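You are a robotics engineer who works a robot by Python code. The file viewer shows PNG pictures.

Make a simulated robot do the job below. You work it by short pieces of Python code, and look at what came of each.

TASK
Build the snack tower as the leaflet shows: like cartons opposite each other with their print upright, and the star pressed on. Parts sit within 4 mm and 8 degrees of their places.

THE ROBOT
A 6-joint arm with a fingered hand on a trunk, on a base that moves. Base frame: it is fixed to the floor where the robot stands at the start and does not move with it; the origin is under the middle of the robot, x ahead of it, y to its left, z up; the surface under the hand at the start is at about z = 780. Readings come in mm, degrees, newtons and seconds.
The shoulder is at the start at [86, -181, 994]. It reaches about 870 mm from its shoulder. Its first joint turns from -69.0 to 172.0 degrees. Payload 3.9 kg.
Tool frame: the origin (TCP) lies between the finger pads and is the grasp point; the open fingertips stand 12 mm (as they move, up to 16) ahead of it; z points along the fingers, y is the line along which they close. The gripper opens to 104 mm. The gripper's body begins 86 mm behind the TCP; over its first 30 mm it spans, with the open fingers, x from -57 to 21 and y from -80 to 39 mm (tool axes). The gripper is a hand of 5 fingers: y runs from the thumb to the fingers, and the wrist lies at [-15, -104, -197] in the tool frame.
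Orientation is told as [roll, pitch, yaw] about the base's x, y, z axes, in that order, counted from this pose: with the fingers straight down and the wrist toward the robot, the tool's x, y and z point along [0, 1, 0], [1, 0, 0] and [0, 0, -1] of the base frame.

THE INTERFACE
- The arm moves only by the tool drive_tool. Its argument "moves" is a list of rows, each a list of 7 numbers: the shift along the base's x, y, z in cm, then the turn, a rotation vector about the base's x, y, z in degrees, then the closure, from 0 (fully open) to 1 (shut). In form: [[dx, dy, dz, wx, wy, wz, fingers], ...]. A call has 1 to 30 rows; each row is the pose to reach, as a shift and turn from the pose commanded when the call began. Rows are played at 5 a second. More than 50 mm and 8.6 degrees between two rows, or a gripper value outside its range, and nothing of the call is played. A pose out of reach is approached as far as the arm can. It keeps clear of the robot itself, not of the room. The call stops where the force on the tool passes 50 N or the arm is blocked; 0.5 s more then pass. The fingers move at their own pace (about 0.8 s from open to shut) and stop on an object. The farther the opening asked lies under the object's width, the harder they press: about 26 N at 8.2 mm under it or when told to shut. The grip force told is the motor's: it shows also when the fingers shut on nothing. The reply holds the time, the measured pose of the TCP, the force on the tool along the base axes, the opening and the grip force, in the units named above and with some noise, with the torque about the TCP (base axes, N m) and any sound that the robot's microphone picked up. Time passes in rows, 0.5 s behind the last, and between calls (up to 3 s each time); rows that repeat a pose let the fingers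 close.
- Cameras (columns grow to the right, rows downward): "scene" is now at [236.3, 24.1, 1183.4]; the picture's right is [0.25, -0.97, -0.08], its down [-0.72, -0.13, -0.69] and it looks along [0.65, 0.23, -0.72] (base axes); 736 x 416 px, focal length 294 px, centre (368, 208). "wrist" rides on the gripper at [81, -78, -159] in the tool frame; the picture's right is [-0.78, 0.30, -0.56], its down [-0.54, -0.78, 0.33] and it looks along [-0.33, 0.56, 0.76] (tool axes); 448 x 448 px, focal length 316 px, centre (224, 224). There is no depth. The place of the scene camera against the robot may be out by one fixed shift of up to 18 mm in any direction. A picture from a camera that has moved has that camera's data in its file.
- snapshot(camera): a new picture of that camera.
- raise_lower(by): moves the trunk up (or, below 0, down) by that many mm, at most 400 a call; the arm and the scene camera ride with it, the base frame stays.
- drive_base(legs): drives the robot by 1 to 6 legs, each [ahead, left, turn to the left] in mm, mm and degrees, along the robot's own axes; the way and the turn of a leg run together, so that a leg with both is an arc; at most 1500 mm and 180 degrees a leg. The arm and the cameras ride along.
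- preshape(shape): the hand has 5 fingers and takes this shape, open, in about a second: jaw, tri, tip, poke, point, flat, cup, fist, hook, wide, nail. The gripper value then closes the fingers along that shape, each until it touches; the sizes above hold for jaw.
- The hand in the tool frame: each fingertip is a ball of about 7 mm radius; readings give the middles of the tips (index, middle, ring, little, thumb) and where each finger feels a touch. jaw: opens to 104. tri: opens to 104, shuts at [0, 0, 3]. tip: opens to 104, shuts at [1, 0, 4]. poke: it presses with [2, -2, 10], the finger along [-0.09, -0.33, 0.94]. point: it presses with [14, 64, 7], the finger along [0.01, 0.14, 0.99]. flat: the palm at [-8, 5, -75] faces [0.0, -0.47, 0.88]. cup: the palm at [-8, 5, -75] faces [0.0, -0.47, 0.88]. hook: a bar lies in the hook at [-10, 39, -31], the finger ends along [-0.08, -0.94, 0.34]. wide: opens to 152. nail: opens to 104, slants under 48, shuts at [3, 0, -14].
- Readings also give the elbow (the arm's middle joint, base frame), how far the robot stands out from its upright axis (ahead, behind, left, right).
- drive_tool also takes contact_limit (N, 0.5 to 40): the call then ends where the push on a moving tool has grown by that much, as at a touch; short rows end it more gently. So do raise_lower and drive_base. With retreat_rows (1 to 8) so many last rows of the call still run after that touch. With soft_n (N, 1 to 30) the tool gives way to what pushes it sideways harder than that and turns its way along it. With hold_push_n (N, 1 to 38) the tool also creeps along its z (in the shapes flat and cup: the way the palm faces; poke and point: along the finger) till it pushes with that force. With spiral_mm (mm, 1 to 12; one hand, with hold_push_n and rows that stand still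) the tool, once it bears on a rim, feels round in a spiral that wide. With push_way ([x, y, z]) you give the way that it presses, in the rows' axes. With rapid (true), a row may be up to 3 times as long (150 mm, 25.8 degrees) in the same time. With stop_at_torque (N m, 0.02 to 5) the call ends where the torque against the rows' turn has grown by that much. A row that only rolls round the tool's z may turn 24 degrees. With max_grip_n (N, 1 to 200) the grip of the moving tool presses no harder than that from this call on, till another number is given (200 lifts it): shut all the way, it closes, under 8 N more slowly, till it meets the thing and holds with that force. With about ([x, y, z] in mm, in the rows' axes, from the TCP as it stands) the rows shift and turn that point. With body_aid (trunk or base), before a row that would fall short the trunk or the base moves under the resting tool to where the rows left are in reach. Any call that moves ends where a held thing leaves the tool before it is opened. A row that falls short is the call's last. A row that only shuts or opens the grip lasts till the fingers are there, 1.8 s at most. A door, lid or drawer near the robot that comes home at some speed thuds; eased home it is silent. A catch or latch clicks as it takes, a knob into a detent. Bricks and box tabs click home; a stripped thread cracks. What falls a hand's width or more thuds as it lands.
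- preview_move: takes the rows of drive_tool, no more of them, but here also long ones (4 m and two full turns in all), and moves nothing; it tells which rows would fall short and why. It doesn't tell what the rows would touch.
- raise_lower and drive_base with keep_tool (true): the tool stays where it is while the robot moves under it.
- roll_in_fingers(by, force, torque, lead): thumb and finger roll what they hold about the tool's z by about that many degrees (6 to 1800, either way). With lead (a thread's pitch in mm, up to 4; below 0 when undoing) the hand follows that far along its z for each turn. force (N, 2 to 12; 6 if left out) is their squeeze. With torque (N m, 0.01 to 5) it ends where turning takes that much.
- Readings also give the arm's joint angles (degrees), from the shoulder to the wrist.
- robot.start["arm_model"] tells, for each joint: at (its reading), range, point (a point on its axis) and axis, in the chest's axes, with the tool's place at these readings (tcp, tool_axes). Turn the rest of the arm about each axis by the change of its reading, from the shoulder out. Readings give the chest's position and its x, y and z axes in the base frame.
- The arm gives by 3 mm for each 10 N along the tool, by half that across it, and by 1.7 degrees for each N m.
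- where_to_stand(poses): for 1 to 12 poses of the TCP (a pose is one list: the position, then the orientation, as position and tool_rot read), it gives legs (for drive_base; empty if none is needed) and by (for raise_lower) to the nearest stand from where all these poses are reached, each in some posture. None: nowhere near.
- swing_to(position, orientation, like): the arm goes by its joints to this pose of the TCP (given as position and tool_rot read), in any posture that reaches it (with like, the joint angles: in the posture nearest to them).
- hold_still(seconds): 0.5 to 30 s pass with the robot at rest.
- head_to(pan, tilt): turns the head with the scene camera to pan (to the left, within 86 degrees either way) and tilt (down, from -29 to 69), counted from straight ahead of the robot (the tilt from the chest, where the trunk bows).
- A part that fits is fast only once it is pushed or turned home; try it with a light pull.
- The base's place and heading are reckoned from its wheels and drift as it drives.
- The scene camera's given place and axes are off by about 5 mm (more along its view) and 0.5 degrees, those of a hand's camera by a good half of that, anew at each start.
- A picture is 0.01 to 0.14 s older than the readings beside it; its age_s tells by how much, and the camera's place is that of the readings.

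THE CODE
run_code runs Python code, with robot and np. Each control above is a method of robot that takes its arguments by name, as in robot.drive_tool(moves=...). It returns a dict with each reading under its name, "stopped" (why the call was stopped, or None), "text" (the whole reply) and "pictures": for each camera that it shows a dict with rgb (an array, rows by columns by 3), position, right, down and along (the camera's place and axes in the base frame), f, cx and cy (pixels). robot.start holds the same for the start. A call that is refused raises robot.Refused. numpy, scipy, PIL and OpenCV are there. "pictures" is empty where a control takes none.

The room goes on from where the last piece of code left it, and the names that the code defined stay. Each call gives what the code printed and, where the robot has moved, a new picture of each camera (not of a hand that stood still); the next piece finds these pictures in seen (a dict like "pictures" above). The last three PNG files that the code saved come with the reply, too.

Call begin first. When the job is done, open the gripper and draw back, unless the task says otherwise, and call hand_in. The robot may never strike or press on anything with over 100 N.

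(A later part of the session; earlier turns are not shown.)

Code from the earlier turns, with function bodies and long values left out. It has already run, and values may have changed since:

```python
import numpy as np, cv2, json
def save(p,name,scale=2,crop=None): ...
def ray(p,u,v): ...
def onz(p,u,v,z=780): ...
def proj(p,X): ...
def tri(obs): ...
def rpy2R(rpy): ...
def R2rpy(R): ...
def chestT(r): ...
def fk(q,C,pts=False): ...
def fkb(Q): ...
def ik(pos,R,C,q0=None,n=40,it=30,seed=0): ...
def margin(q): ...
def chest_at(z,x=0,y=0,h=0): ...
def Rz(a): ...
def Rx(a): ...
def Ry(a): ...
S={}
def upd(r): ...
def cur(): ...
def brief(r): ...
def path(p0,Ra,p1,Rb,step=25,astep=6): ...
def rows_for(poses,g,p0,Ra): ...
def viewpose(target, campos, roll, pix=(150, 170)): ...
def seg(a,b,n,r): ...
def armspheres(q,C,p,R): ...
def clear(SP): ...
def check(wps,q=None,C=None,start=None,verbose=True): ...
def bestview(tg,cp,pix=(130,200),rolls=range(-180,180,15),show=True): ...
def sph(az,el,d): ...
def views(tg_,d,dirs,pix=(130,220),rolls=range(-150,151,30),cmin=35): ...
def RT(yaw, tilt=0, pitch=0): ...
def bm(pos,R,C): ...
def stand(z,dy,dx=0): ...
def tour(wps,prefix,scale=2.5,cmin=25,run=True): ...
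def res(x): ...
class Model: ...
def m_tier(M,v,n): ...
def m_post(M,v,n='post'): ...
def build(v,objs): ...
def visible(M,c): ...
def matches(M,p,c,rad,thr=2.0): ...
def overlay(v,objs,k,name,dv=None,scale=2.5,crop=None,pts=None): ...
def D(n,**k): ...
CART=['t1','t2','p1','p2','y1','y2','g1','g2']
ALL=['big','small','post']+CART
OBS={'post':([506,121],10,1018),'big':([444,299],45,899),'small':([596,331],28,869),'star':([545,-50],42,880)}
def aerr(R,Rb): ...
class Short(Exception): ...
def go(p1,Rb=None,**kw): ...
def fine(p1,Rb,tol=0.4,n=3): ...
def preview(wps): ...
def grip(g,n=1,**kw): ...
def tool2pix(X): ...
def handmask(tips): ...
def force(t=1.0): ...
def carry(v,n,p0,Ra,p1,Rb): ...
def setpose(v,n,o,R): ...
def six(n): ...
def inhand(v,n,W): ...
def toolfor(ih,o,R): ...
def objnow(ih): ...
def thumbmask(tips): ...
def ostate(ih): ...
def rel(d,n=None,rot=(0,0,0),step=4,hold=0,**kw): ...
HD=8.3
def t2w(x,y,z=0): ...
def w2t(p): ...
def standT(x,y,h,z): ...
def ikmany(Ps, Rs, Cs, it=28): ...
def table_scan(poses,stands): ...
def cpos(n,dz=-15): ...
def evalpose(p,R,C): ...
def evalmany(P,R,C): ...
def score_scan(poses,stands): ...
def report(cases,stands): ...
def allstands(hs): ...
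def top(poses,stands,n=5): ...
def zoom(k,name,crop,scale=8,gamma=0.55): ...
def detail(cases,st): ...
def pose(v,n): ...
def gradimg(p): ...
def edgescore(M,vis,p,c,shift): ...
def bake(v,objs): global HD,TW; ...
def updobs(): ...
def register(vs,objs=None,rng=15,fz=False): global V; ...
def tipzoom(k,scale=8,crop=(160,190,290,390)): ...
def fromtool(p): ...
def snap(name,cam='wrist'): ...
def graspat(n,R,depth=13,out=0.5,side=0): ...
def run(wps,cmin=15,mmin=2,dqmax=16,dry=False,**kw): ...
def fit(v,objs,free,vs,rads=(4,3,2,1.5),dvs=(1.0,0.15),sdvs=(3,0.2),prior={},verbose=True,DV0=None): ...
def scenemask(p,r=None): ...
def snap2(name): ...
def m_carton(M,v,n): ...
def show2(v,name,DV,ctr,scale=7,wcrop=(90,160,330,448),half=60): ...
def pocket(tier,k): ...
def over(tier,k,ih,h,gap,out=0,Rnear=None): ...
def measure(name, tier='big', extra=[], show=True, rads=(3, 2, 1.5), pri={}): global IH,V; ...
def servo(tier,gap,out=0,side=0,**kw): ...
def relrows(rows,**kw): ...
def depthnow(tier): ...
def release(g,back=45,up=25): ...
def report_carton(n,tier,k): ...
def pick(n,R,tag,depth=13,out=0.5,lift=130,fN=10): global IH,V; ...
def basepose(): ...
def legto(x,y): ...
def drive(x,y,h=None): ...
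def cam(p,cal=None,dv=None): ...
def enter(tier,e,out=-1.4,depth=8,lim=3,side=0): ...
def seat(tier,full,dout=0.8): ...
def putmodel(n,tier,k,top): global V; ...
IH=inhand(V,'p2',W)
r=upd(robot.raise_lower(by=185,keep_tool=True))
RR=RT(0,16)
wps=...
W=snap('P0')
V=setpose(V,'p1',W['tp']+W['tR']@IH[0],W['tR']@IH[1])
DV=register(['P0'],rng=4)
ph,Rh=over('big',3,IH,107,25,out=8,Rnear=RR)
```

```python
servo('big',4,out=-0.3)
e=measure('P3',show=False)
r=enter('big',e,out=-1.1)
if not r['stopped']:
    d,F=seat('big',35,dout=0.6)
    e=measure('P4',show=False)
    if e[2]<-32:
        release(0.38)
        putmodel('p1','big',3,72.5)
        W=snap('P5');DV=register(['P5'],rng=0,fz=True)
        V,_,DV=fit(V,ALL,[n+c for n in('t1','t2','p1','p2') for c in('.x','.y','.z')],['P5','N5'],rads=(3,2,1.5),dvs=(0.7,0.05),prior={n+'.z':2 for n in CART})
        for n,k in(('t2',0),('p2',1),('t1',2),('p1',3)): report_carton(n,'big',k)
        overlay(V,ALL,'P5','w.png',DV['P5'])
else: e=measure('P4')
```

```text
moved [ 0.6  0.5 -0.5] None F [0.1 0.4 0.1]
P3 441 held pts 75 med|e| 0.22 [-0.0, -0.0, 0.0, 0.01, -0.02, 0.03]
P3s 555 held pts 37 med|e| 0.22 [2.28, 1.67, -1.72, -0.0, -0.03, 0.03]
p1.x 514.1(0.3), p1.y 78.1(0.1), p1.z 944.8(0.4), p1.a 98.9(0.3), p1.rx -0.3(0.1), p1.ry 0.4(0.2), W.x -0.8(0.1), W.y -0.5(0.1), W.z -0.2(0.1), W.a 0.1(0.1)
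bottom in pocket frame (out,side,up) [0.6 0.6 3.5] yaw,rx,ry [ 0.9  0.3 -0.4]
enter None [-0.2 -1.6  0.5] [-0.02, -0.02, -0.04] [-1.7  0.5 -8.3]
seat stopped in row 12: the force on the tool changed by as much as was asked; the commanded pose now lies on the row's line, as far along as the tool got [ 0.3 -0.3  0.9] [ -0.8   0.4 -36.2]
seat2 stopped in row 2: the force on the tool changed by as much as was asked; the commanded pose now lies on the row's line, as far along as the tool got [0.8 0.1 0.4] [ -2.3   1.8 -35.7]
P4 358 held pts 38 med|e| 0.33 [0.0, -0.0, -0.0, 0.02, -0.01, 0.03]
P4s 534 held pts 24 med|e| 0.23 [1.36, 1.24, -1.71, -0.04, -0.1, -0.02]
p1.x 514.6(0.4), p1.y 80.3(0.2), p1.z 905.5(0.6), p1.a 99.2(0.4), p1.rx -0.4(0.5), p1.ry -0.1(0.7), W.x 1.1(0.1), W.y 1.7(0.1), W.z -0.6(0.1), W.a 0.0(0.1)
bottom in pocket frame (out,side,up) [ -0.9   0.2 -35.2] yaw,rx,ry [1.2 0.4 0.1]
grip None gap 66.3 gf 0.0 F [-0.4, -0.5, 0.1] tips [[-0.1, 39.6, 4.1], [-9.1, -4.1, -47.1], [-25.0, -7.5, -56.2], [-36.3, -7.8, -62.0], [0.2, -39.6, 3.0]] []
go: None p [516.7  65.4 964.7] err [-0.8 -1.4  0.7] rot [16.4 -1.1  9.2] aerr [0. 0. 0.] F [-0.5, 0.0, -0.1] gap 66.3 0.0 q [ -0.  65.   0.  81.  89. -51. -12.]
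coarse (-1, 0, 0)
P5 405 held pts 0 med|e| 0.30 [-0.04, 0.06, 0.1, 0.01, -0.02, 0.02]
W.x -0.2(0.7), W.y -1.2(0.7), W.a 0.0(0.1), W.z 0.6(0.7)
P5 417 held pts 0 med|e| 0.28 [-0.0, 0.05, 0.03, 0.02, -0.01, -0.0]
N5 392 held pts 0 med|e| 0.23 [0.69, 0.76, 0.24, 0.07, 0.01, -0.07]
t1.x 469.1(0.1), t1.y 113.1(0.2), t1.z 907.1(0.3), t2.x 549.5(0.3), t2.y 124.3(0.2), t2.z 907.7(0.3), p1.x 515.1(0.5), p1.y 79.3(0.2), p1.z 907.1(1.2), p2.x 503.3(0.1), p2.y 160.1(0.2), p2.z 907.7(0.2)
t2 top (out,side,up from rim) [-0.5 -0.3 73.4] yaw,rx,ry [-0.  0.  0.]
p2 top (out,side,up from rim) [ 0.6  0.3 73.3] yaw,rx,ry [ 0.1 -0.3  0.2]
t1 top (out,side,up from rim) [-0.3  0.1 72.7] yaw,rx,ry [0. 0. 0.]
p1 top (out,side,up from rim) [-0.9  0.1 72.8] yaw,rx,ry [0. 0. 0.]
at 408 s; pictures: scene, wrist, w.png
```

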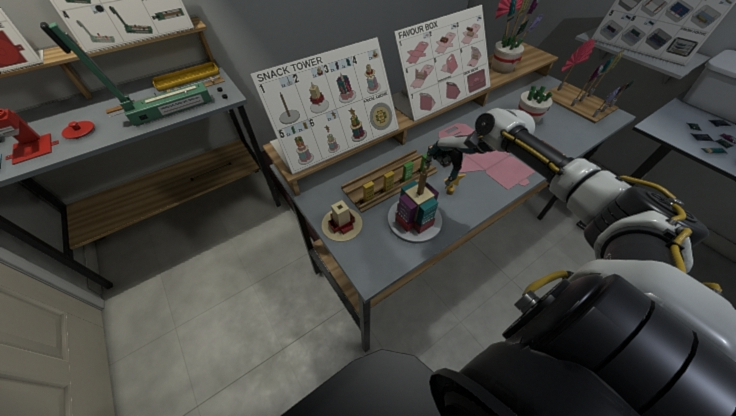

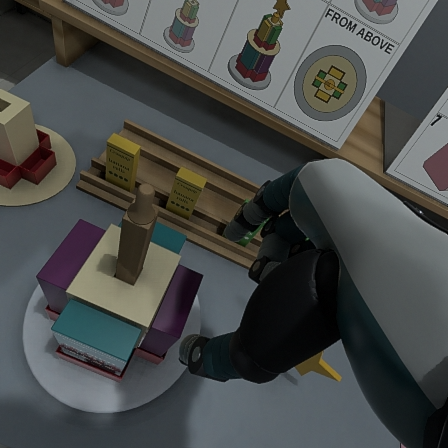

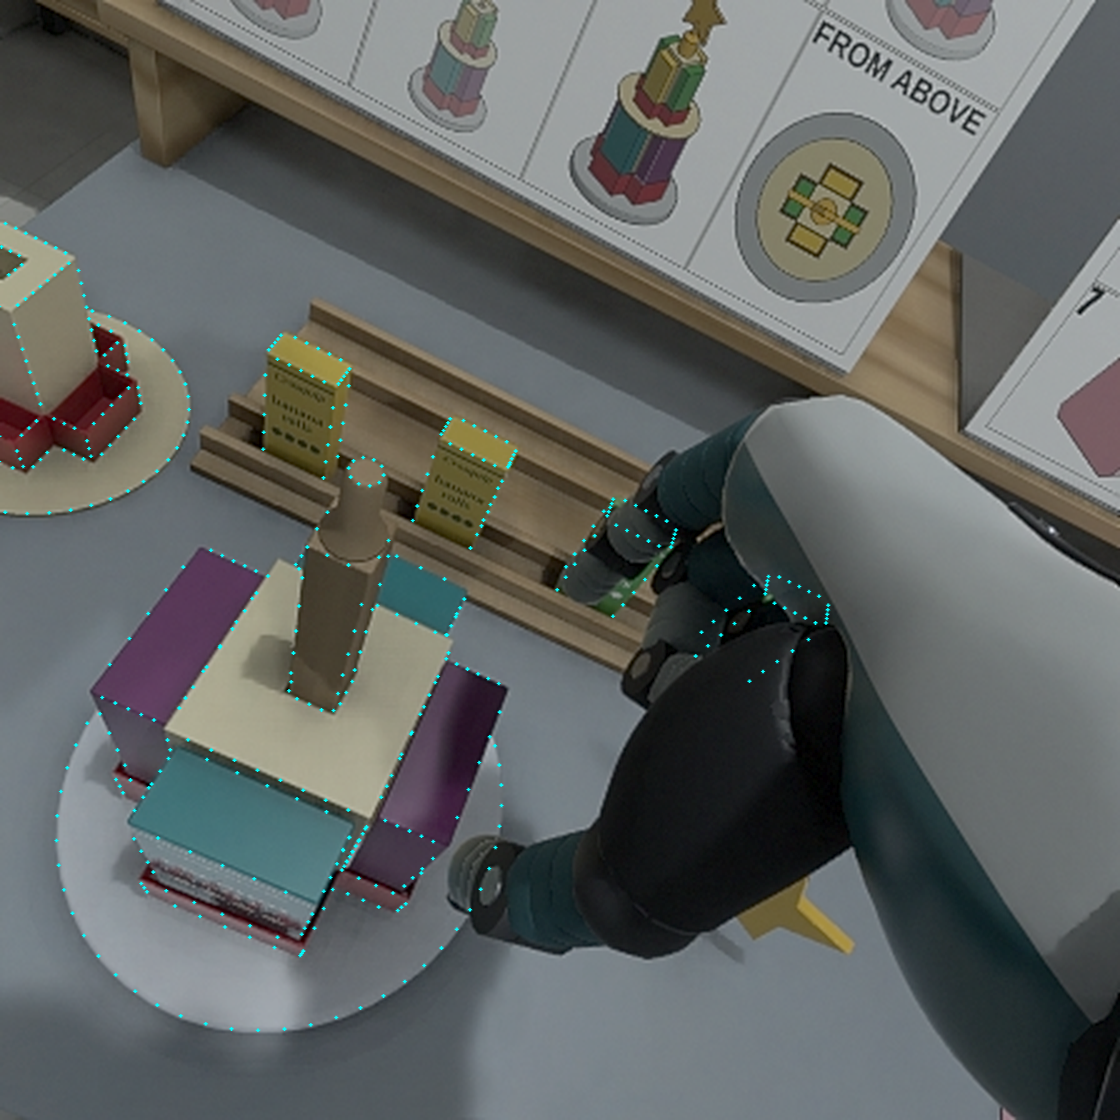

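```python
run([(t2w(10,-75,1040),RT(0,16)),(t2w(60,-30,1110),RT(0,16)),(t2w(110,130,1090),RT(0,18))])
S['g']=0.0
r=upd(robot.preshape(shape='tri'));print(r['fingertips'],r['finger_gap'])
grip(0.3,2)
def smallgrasp():
    o,R=pose(V,'small');Rg=RT(V['small.a']-HD,18)
    return o+[0,0,V['small.h']-17]-Rz(V['small.a'])@[0,1.2,0],Rg
pg,Rg=smallgrasp()
wps=[(pg+[0,0,110],Rg),(pg+[0,0,45],Rg),(pg,Rg),(pg+[0,0,200],Rg)]
run(wps,dry=True,cmin=-15)
run(wps[:1]);W=snap('Q0');run(wps[1:2],step=12,cmin=0);W=snap('Q1')
DV=register(['Q0','Q1'],rng=3)
overlay(V,ALL,'Q1','w.png',DV['Q1'])
```

```text
[ 530.   46. 1040.] [16.  0.  8.] q [  8.  70.   0.  79.  90. -60.  -9.] marg 55 dq 3 arm post 111 hand post 49
   [ 573.   98. 1110.] [16.  0.  8.] q [ 26.  60.   0.  83.  74. -76.   1.] marg 39 dq 5 arm post 164 hand post 56
   [ 599.  263. 1090.] [18.  0.  8.] q [ 29.  36.   0.  97.  49. -86.  15.] marg 29 dq 4 arm post 166 hand post 78
at [ 599.1  262.6 1091.6] [17.9 -0.3  8.5] [ 29.  37.   0.  99.  50. -86.  15.] gap 66.3
[[8.0, 59.3, 2.8], [-8.9, 54.3, 5.2], [-25.0, -7.5, -56.2], [-36.3, -7.8, -62.0], [-0.2, -58.8, 0.8]] 96.2
grip None gap 74.1 gf 0.0 F [0.0, -0.2, -0.4] tips [[8.2, 43.5, 4.2], [-8.5, 42.7, 4.1], [-25.0, -7.5, -56.2], [-36.3, -7.8, -62.0], [-0.8, -44.3, 2.9]] []
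   [599. 328. 962.] [18. -0.  8.] q [ 22.  21.   0.  90.  35. -74.   8.] marg 31 dq 3 arm post 100 hand small 80
   [599. 328. 897.] [18. -0.  8.] q [ 20.  18.   0.  81.  35. -65.   2.] marg 41 dq 3 arm post 70 hand small 16
   [599. 328. 852.] [18. -0.  8.] q [ 21.  17.   0.  73.  36. -59.  -3.] marg 40 dq 4 arm post 55 hand small -1
   [ 599.  328. 1052.] [18. -0.  8.] q [ 27.  24.   0.  99.  37. -86.  14.] marg 29 dq 5 arm post 62 hand small 0
   [599. 328. 962.] [18. -0.  8.] q [ 22.  21.   0.  90.  35. -74.   8.] marg 31 dq 3 arm post 100 hand small 80
at [599.1 328.2 962.9] [17.8  0.1  8.4] [ 21.  21.   0.  92.  35. -75.   8.] gap 74.2
   [599. 328. 897.] [18. -0.  8.] q [ 20.  18.   0.  81.  35. -65.   2.] marg 41 dq 4 arm post 70 hand small 16
at [599.2 327.2 894.6] [17.8  0.1  8.4] [ 20.  18.   0.  82.  35. -65.   2.] gap 74.2
coarse (np.float64(2089.2927707425933), np.float64(0.0), np.float64(1.5))
Q0 152 held pts 0 med|e| 0.20 [-0.05, -0.35, 0.07, 0.06, -0.04, 0.02]
Q1 139 held pts 0 med|e| 0.23 [0.09, 0.29, -0.16, 0.0, -0.01, 0.02]
W.x 0.0(0.7), W.y 1.2(0.6), W.a -0.0(0.1)
at 420 s; pictures: scene, wrist, w.png
```

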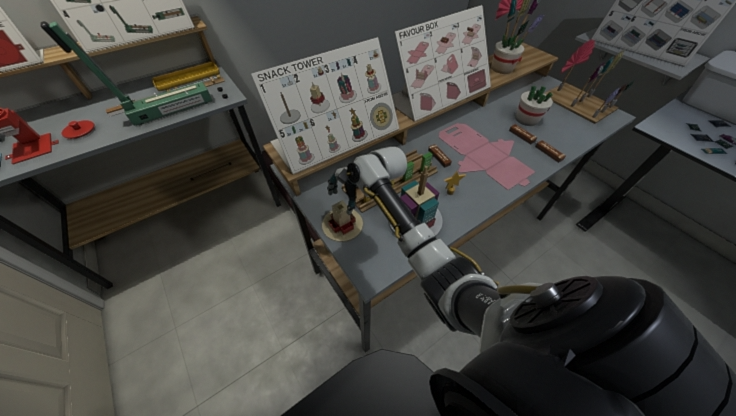

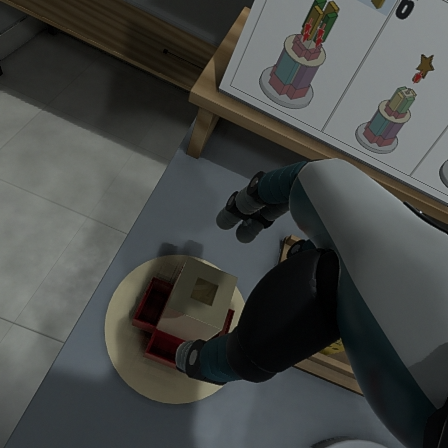

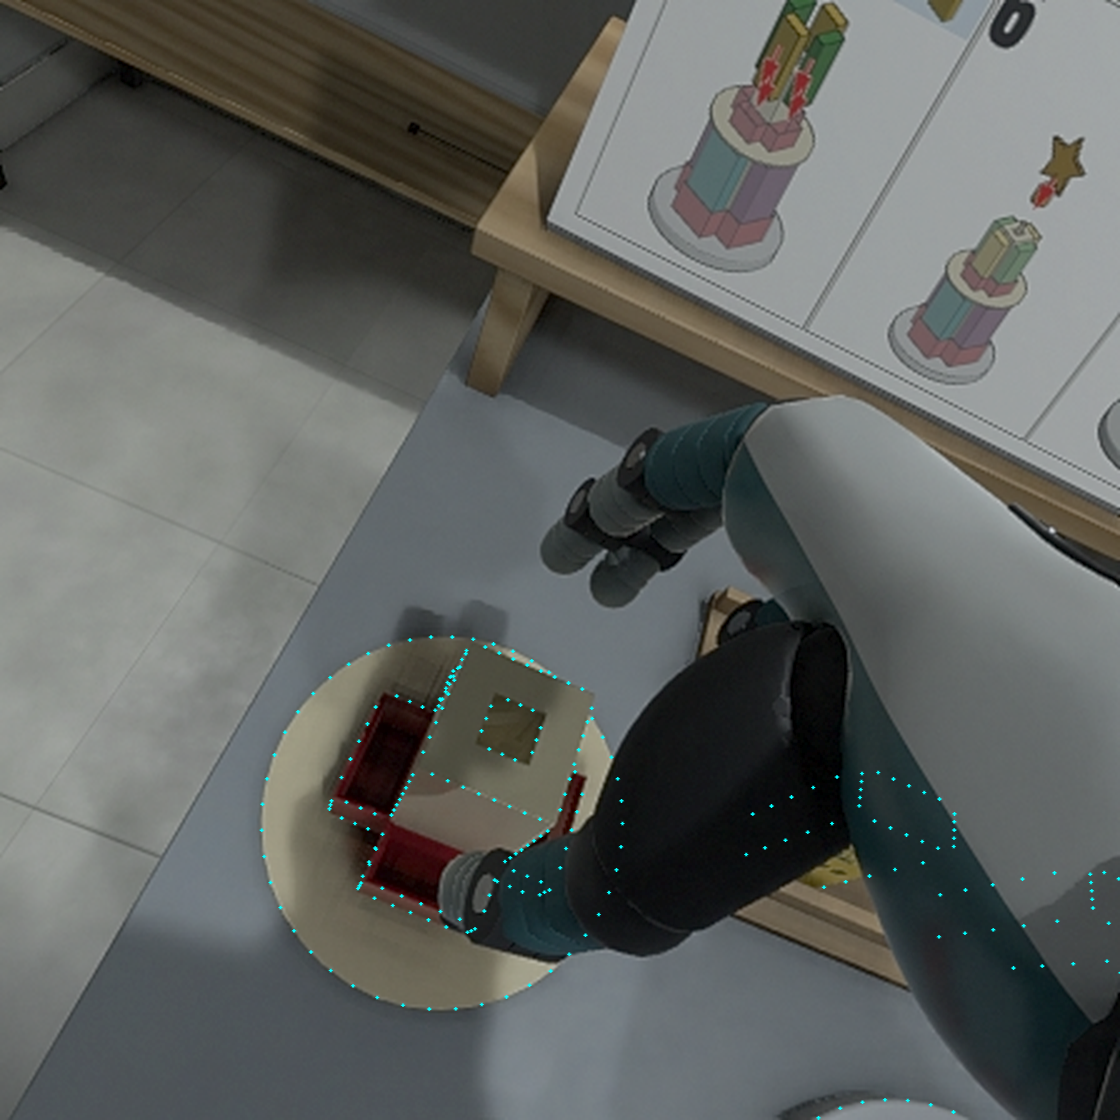

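```python
V,_,DV=fit(V,ALL,['small.'+c for c in('x','y','a','w','h','ph','hole','b','r','d','pw')],['Q0','Q1','N1','N5','P5','P2','K0','F0'],rads=(2,1.5),dvs=(1.5,0.1))
pg,Rg=smallgrasp()
r=go(pg,Rg,step=6,contact_limit=3)
if not r['stopped']:
    W=snap('Q2');v,_,_=fit(V,['small'],['small.x','small.y','small.z'],['Q2'],rads=(3,2,1.5),dvs=None,prior={'small.z':1})
    d=pose(v,'small')[0]-pose(V,'small')[0]+pg-W['tp'];print('shift',d)
    if np.abs(d).max()<4:
        if np.abs(d).max()>1: rel(d,n=1,hold=1)
        grip(0.52,1)
        r=grip(1.0,4,max_grip_n=16)
        W=snap('Q3');W['mask']=thumbmask(W['tips']);S['held']='small'
        v,_,_=fit(v,['small'],six('small'),['Q3'],rads=(3,2,1.5),dvs=None);IH=inhand(v,'small',W)
        p,R=cur();go(p+[0,0,15],R,step=5,contact_limit=5);print(force())
        go(p+[0,0,110],R,step=15)
        W=snap('Q4');W['mask']=thumbmask(W['tips'])
        V=setpose(V,'small',W['tp']+W['tR']@IH[0],W['tR']@IH[1])
        V,_,_=fit(V,['small'],six('small'),['Q4'],rads=(3,2,1.5),dvs=None);IH=inhand(V,'small',W)
        overlay(V,ALL,'Q4','w.png')
```

```text
Q0 153 held pts 0 med|e| 0.16 [-0.07, 0.02, 0.1, 0.06, -0.07, -0.04]
Q1 139 held pts 0 med|e| 0.22 [0.22, 0.82, -0.33, 0.04, -0.06, -0.03]
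N1 380 held pts 0 med|e| 0.18 [-0.43, 0.33, 0.22, 0.12, -0.0, 0.0]
N5 389 held pts 0 med|e| 0.21 [0.37, 0.24, -0.25, 0.14, -0.0, -0.07]
P5 414 held pts 0 med|e| 0.24 [-0.71, -0.45, 0.06, 0.05, -0.08, -0.02]
P2 369 held pts 0 med|e| 0.23 [-0.63, -0.51, 0.1, 0.07, -0.08, -0.14]
K0 337 held pts 0 med|e| 0.20 [2.0, 0.77, -0.14, -0.04, 0.15, 0.18]
F0 234 held pts 0 med|e| 0.39 [0.61, 1.12, 2.59, -0.05, 0.09, -0.05]
small.x 598.4(0.1), small.y 329.8(0.1), small.a 8.2(0.1), small.w 38.0(0.1), small.h 87.8(0.2), small.ph 26.8(0.3), small.hole 14.9(0.2), small.b 3.4(0.2), small.r 63.5(0.1), small.d 18.7(0.1), small.pw 36.7(0.2)
go: None p [598.5 327.4 851.6] err [-0.  -1.2 -0.4] rot [18.3  0.   8.1] aerr [ 0.3  0.  -0.1] F [-0.4, 0.5, 0.3] gap 74.2 0.1 q [ 20.  17.   0.  75.  36. -59.  -2.]
Q2 110 held pts 0 med|e| 0.25 [0.0, -0.0, -0.0, 0.0, 0.0, -0.0]
small.x 598.7(0.1), small.y 329.5(0.1), small.z 780.6(0.3)
shift [ 1.1  1.  -0.8]
grip None gap 49.7 gf 0.0 F [0.0, 0.1, 0.0] tips [[8.0, 31.8, 4.3], [-8.3, 32.2, 3.8], [-25.4, -7.2, -54.7], [-36.3, -7.8, -62.0], [0.5, -31.9, 3.5]] []
grip None gap 30.0 gf 16.2 F [-0.2, 0.8, -0.1] tips [[9.0, 22.3, 3.6], [-8.4, 22.0, 4.5], [-24.9, -7.1, -62.1], [-36.2, -6.8, -68.1], [0.5, -25.3, 2.8]] ['touch: [[9.2, 17.2, 4.3], [-8.8, 18.1, 4.4], -, -, [0.5, -21.0, 2.3]]']
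Q3 110 held pts 110 med|e| 0.34 [0.0, 0.0, -0.0, 0.0, 0.0, -0.0]
small.x 596.3(0.1), small.y 329.8(0.1), small.z 781.2(0.5), small.a 8.3(0.2), small.rx 0.0(0.1), small.ry 1.9(0.2)
go: None p [600.3 329.6 863.9] err [ 1.7  0.4 -1.6] rot [18.1  0.   8.1] aerr [-0.2 -0.   0.1] F [-1.3, -0.2, 0.0] gap 30.8 16.0 q [ 20.  17.   0.  77.  35. -61.  -1.]
[-0.1  0.2 -0.4]
go: None p [597.1 326.9 960.6] err [-1.5 -2.3  0.1] rot [18.1  0.   8.1] aerr [-0.2 -0.   0.1] F [-0.4, 0.2, -0.4] gap 30.8 16.3 q [ 21.  21.   0.  92.  35. -74.   8.]
Q4 119 held pts 119 med|e| 0.29 [0.0, 0.0, 0.0, -0.0, 0.0, -0.0]
small.x 594.0(0.1), small.y 328.8(0.1), small.z 889.9(0.5), small.a 8.5(0.2), small.rx 0.8(0.1), small.ry 2.0(0.2)
at 431 s; pictures: scene, wrist, w.png
```

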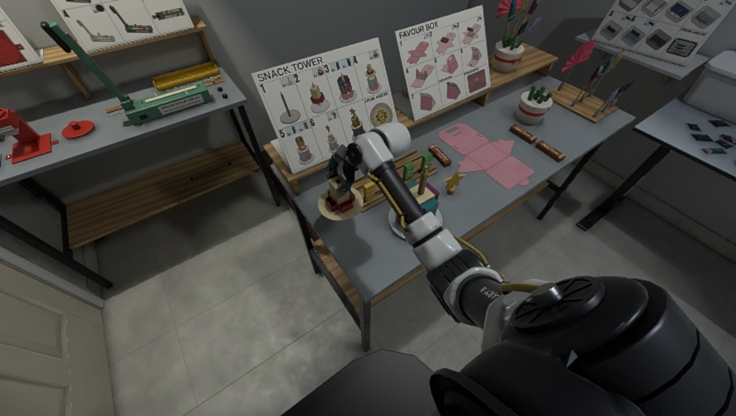

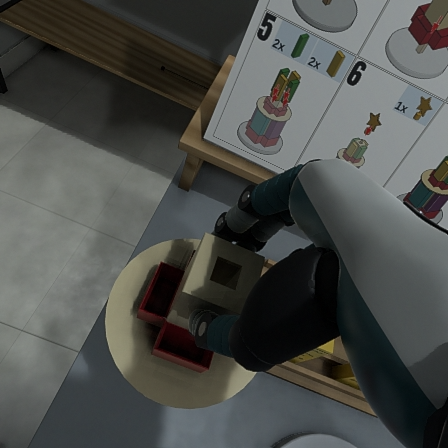

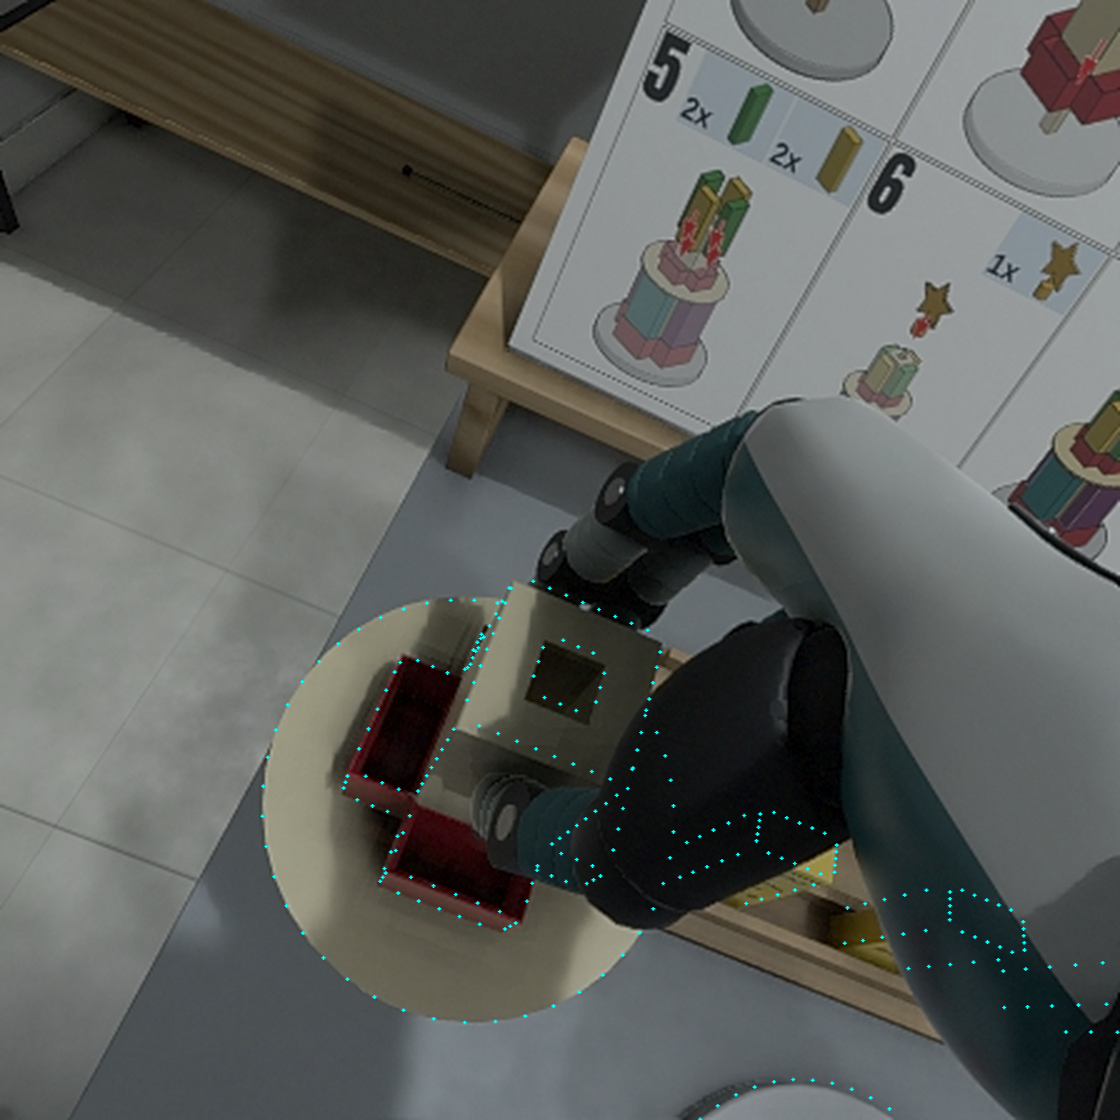

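```python
OBS['small']=([0,0],1,0)
_updobs=updobs
def updobs():
    _updobs()
    if S.get('held')=='small': OBS['small']=([0,0],1,0)
px,py,pa=V['post.x'],V['post.y'],V['big.a']
IH0=IH
IH=(IH[0],cur()[1].T@Rz(V['small.a']))
p1,R1=toolfor(IH,[px,py,1045],Rz(pa))
run([(t2w(110,170,p1[2]),R1),(p1,R1),toolfor(IH,[px,py,1032],Rz(pa))])
def measure_tier(name,rads=(5,4,3,2,1.5),objs=None):
    global V,IH
    n='small';W,sc=snap2(name)
    v=setpose(V,n,W['tp']+W['tR']@IH[0],W['tR']@IH[1]);v.update(D('W',x=0,y=0,z=0,a=0))
    pr={'W.x':3,'W.y':3,'W.z':1.5,'W.a':0.3}
    v,_,DV=fit(v,ALL,six(n)+['W.x','W.y','W.z','W.a'],[name,name+'s'],rads=rads,dvs=(0.01,0.05),sdvs=(3,0.15),prior=pr)
    V=bake(v,ALL);updobs();IH=inhand(V,n,W);S['W']=W
    o,R=pose(V,n);print('tier bottom - post',np.round(o-[V['post.x'],V['post.y'],0],1),'yaw-big',round(V['small.a']-V['big.a'],1),'tilt',round(V['small.rx'],1),round(V['small.ry'],1))
    show2(V,name,DV,o,half=60,scale=7)
measure_tier('Q5')
```

```text
[ 593.  304. 1116.] [19. -0.  7.] q [ 31.  31.   0. 103.  44. -92.  20.] marg 23 dq 3 arm post 109 hand post 120
  no ik at [ 521.2  139.6 1116.4] [18.6 -0.1  7.2]
would fall short: row 2, 3 (row 2: the arm can't take that pose from this posture; short by 47.0 mm and 0.0 degrees; the last pose is in reach with the trunk moved by -300.0 mm; with body_aid the robot looks for a place from which the rows are in reach)
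Traceback (most recent call last):
  File "code87", line 11, in <module>
    run([(t2w(110,170,p1[2]),R1),(p1,R1),toolfor(IH,[px,py,1032],Rz(pa))])
    ~~~^^^^^^^^^^^^^^^^^^^^^^^^^^^^^^^^^^^^^^^^^^^^^^^^^^^^^^^^^^^^^^^^^^^
  File "code54", line 6, in run
    print(pv.split('\n')[0]);raise Short('not run')
                             ^^^^^^^^^^^^^^^^^^^^^^
Short: not run
at 431 s; pictures: scene, wrist
```

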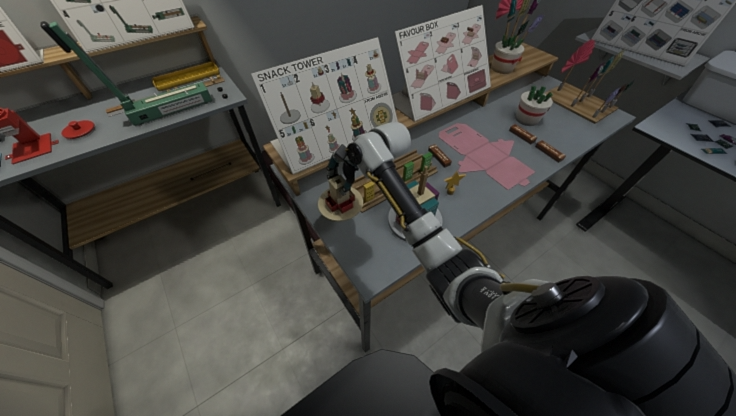

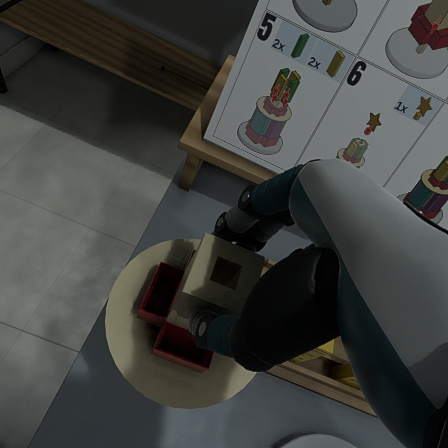

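```python
for x in(-470,-510,-550):
    for y in(300,370,440):
        C=standT(x,y,0,1346)
        m,cl,Q=evalmany([t2w(0,0,z) for z in(1120,1060,985)]+[t2w(110,100,1120)],[R1]*4,[C]*4)
        print(x,y,m,np.round(Q[0]))
```

```text
-470 300 [21.2 24.5 31.3 16.3] [ 15.  47. 123.  55. -84.  35.]
-470 370 [28.9 31.9 38.4 20. ] [  8.  66. 115.  70. -66.  32.]
-470 440 [39.8 42.5 49.  24.6] [  5.  76. 104.  84. -58.  20.]
-510 300 [23.6 30.8 34.4 21.2] [ 24.  36. 114.  48. -91.  27.]
-510 370 [33.3 39.3 45.4 23.3] [ 22.  49. 106.  61. -82.  23.]
-510 440 [37.8 43.5 49.  26.5] [ 24.  56.  95.  70. -77.  14.]
-550 300 [21.5 29.1 30.4 27. ] [ 32.  28. 104.  42. -94.  20.]
-550 370 [27.6 34.5 40.6 28.4] [ 32.  39.  96.  53. -87.  16.]
-550 440 [30.8 37.5 45.  30.9] [ 36.  45.  85.  60. -84.   7.]
at 431 s; pictures: none, as the robot has not moved
```

```python
run([(t2w(119,185,1125),R1)])
drive(-510,430)
W=snap('Q5a');V=setpose(V,'small',W['tp']+W['tR']@IH[0],W['tR']@IH[1]);DV=register(['Q5a'],rng=8)
px,py,pa=V['post.x'],V['post.y'],V['big.a']
run([toolfor(IH,[px,py,1048],Rz(pa)),toolfor(IH,[px,py,1032],Rz(pa))])
def measure_tier(name,rads=(5,4,3,2,1.5),objs=None):
    global V,IH
    n='small';W,sc=snap2(name)
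    v=setpose(V,n,W['tp']+W['tR']@IH[0],W['tR']@IH[1]);v.update(D('W',x=0,y=0,z=0,a=0))
    pr={'W.x':3,'W.y':3,'W.z':1.5,'W.a':0.3}
    v,_,DV=fit(v,ALL,six(n)+['W.x','W.y','W.z','W.a'],[name,name+'s'],rads=rads,dvs=(0.01,0.05),sdvs=(3,0.15),prior=pr)
    V=bake(v,ALL);updobs();IH=inhand(V,n,W);S['W']=W
    o,R=pose(V,n);print('tier bottom - post',np.round(o-[V['post.x'],V['post.y'],0],1),'yaw-big',round(V['small.a']-V['big.a'],1),'tilt',round(V['small.rx'],1),round(V['small.ry'],1))
    show2(V,name,DV,o,half=60,scale=7)
measure_tier('Q5')
```

```text
[ 600.  320. 1125.] [19. -0.  7.] q [ 34.  27.   0. 102.  41. -94.  20.] marg 21 dq 3 arm post 112 hand post 123
at [ 599.5  321.3 1126.3] [18.6 -0.1  7.2] [ 34.  27.   0. 104.  41. -95.  20.] gap 30.8
None (array([-508.9,  420.1]), np.float64(0.5367269554139504)) [610.0, 289.0, 290.0, 423.0] [535.1, 248.9, 1124.9]
coarse (np.float64(995.953215520716), np.float64(-0.5), np.float64(-0.5))
Q5a 144 held pts 0 med|e| 0.30 [-0.03, 0.05, 0.09, -0.08, -0.03, -0.02]
W.x -0.4(0.9), W.y -1.1(1.0), W.a -0.3(0.1)
   [ 512.  118. 1119.] [19. -0.  7.] q [ 23.  55.   0.  98.  67. -78.  17.] marg 23 dq 5 arm post 193 hand post 92
   [ 512.  118. 1103.] [19. -0.  7.] q [ 22.  54.   0.  97.  66. -76.  16.] marg 39 dq 2 arm post 186 hand post 77
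at [ 512.4  118.8 1103.4] [18.5 -0.3  7. ] [ 21.  54.   0.  99.  66. -76.  17.] gap 30.5
Q5 239 held pts 130 med|e| 0.20 [-0.0, 0.0, 0.0, -0.01, -0.0, 0.0]
Q5s 436 held pts 135 med|e| 0.29 [1.31, 0.47, -0.25, -0.05, -0.04, 0.05]
small.x 510.3(0.2), small.y 120.1(0.2), small.z 1032.7(0.4), small.a 8.0(0.2), small.rx 0.6(0.1), small.ry -0.4(0.1), W.x -0.5(0.4), W.y 0.6(0.4), W.z 0.7(0.5), W.a 0.1(0.1)
tier bottom - post [   1.9    0.5 1032.7] yaw-big 0.1 tilt 0.6 -0.4
at 439 s; pictures: scene, wrist, o.png
```

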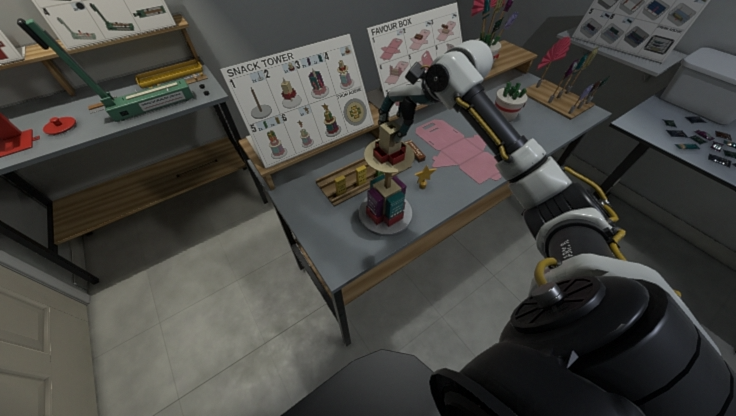

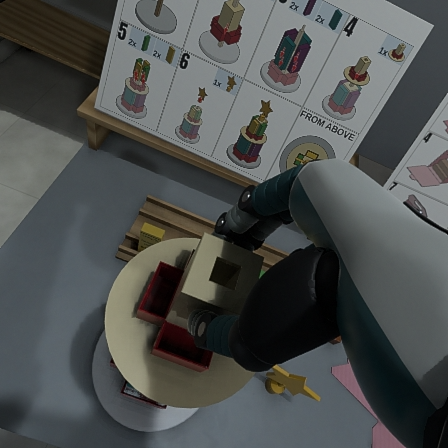

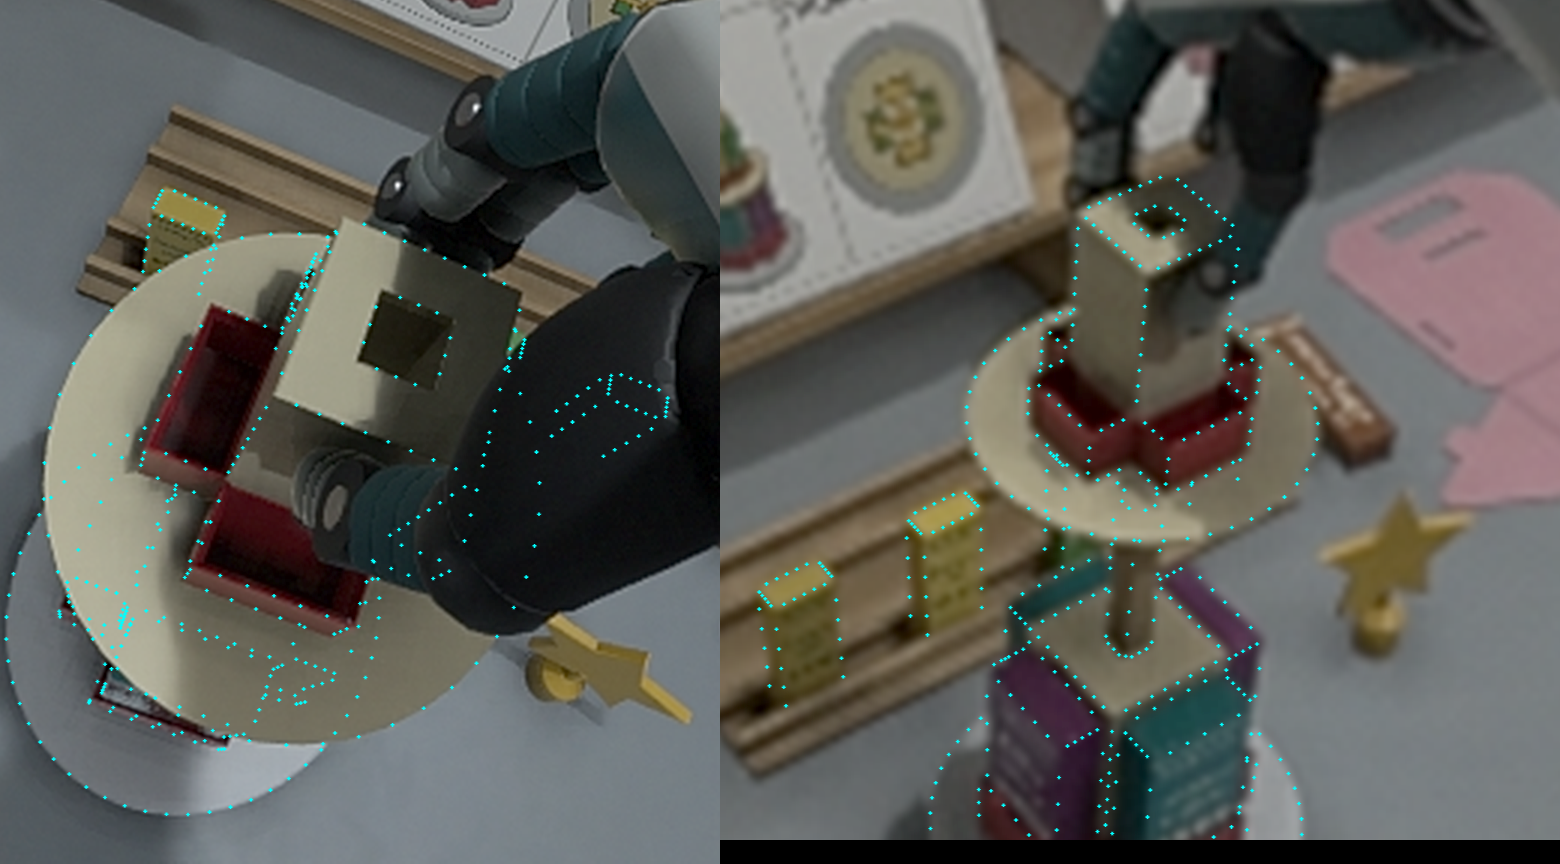

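```python
_m_tier=m_tier
def m_tier(M,v,n):
    _m_tier(M,v,n)
    if n+'.r' in v:
        o,R=pose(v,n)
        for k in range(8): M.boxes.append((o,R@Rz(22.5*k),np.array([-61.5,-12.5,0]),np.array([61.5,12.5,v[n+'.b']-0.3])))
px,py,pa=V['post.x'],V['post.y'],V['big.a']
p1,R1=toolfor(IH,[px,py,1022],Rz(pa));W=S['W']
r=rel(p1-W['tp'],rot=aerr(R1,W['tR']),step=3,contact_limit=3);print(r['stopped'],ostate(IH),force(0.5),(px,py))
for z in [1008,998,985]:
    p1,R1=toolfor(IH,[px,py,z],Rz(pa))
    r=go(p1,R1,step=3,contact_limit=3,quiet=True);F=force(0.5);print(ostate(IH),F,r['moment'])
    if r['stopped']: break
measure_tier('Q6',rads=(3,2,1.5))
```

```text
None ([508.9, 120.5, 1020.9], [7.7, 0.2, -0.3]) [-0.2  0.  -0.8] (508.4438547783629, 119.55649582262176)
([507.8, 118.4, 1009.5], [7.9, -0.1, 0.2]) [ 0.3 -0.  -0.7] [-0.01, 0.02, -0.01]
([509.0, 118.0, 996.5], [7.9, 0.2, -0.0]) [-0.1  0.3 -0.5] [-0.01, 0.03, -0.05]
([508.9, 120.3, 984.7], [7.8, -0.1, 0.2]) [ 0.5  0.  -0.1] [0.01, -0.03, 0.03]
Q6 232 held pts 122 med|e| 0.18 [0.0, -0.0, -0.0, -0.01, -0.01, -0.01]
Q6s 381 held pts 139 med|e| 0.25 [0.67, 0.59, 0.12, -0.0, 0.01, 0.08]
small.x 509.3(0.2), small.y 118.3(0.2), small.z 985.2(0.4), small.a 7.0(0.2), small.rx -1.0(0.1), small.ry 0.5(0.1), W.x 1.3(0.4), W.y -0.8(0.4), W.z -1.1(0.4), W.a -0.1(0.1)
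tier bottom - post [ -0.4  -0.5 985.2] yaw-big -0.8 tilt -1.0 0.5
at 446 s; pictures: scene, wrist, o.png
```

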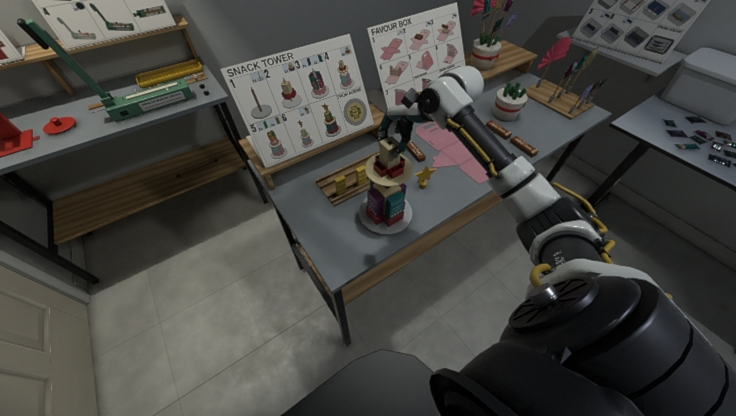

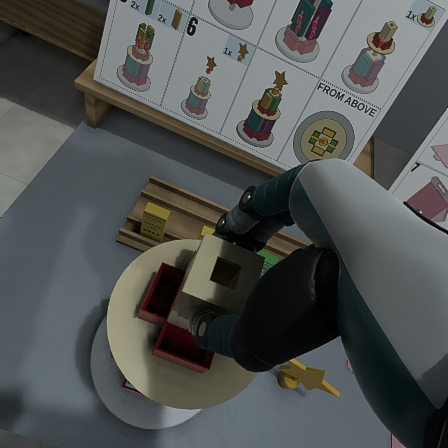

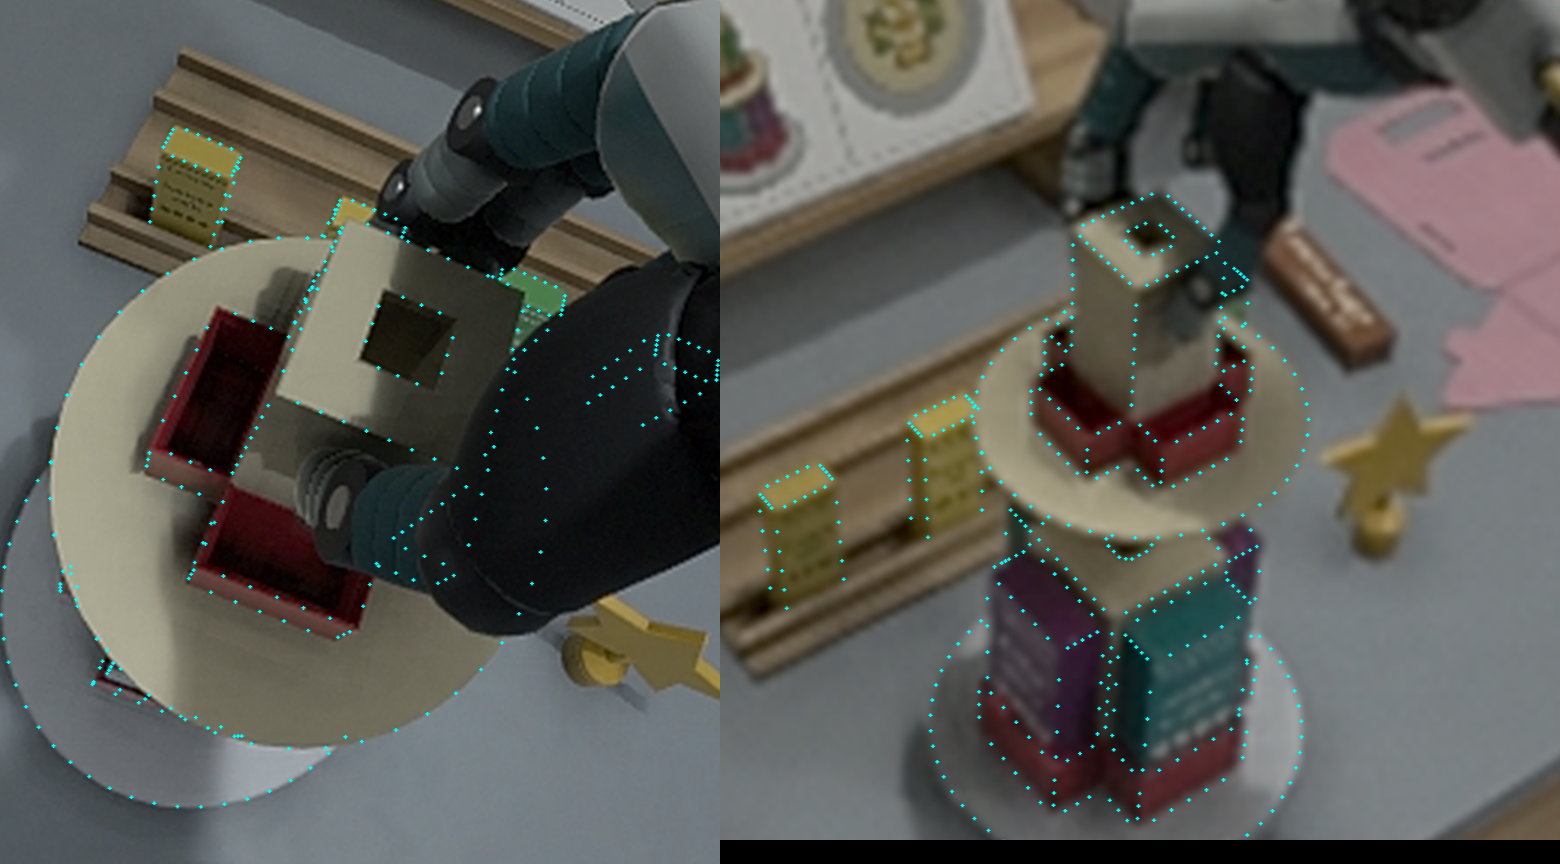

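```python
px,py,pa=V['post.x'],V['post.y'],V['big.a']
p1,R1=toolfor(IH,[px,py,972],Rz(pa));W=S['W']
r=rel(p1-W['tp'],rot=aerr(R1,W['tR']),step=3,contact_limit=4);F=force(0.5);print(r['stopped'],ostate(IH),F)
zt=V['big.z']+V['big.h'];print('target',zt)
for k in range(10):
    z=objnow(IH)[0][2];dz=-min(14,max(3,z-zt))
    r=rel(np.r_[np.clip(F[:2]*0.3,-1.2,1.2),dz],step=3,contact_limit=4);F=force(0.5);print(r['stopped'] and 'stop',ostate(IH),F,r['moment'])
    if F[2]>2: break
measure_tier('Q7',rads=(3,2,1.5))
```

```text
None ([509.7, 120.3, 972.2], [7.8, 0.1, -0.0]) [ 0.2 -0.1 -0.5]
target 914.1136697917972
None ([509.4, 119.6, 958.7], [7.8, -0.0, 0.1]) [-0.  -0.4 -0. ] [0.01, 0.01, -0.03]
None ([509.3, 120.4, 945.0], [7.7, 0.1, 0.1]) [-0.1 -1.6 -0.2] [-0.05, -0.02, -0.01]
None ([509.0, 118.2, 930.2], [7.7, 0.1, -0.0]) [-0.3  0.2 -0.2] [0.03, 0.0, 0.0]
None ([508.0, 119.6, 917.1], [7.7, 0.1, -0.0]) [ 0.  -0.2 -0.7] [-0.03, 0.01, 0.01]
None ([509.0, 119.4, 914.2], [7.6, 0.1, -0.0]) [ 1.2 -1.1  0.9] [-0.02, -0.01, -0.02]
stop ([508.3, 118.8, 913.4], [7.7, 0.1, -0.0]) [0.1 0.9 0.8] [0.03, -0.03, 0.03]
stop ([508.4, 119.1, 913.3], [7.6, 0.1, -0.0]) [-0.2 -0.2  0.7] [-0.02, 0.03, 0.0]
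stop ([508.0, 119.0, 913.3], [7.6, 0.1, 0.1]) [ 1.7 -0.1  0.1] [0.01, -0.02, -0.02]
stop ([508.0, 118.8, 913.2], [7.7, 0.1, 0.1]) [ 0.2  0.  -0.1] [-0.01, 0.01, -0.01]
stop ([508.1, 119.3, 913.2], [7.7, 0.1, 0.1]) [-0.1  0.1  0.4] [0.01, 0.05, 0.03]
Q7 253 held pts 123 med|e| 0.22 [0.0, -0.0, -0.0, 0.01, -0.01, 0.02]
Q7s 322 held pts 135 med|e| 0.30 [1.22, 0.78, 0.38, -0.04, -0.03, 0.0]
small.x 509.3(0.2), small.y 119.4(0.2), small.z 913.4(0.4), small.a 8.1(0.2), small.rx 0.2(0.1), small.ry 0.2(0.1), W.x -0.1(0.3), W.y 0.0(0.3), W.z -0.4(0.3), W.a 0.1(0.1)
tier bottom - post [ -0.3   0.6 913.4] yaw-big 0.2 tilt 0.2 0.2
at 466 s; pictures: scene, wrist, o.png
```

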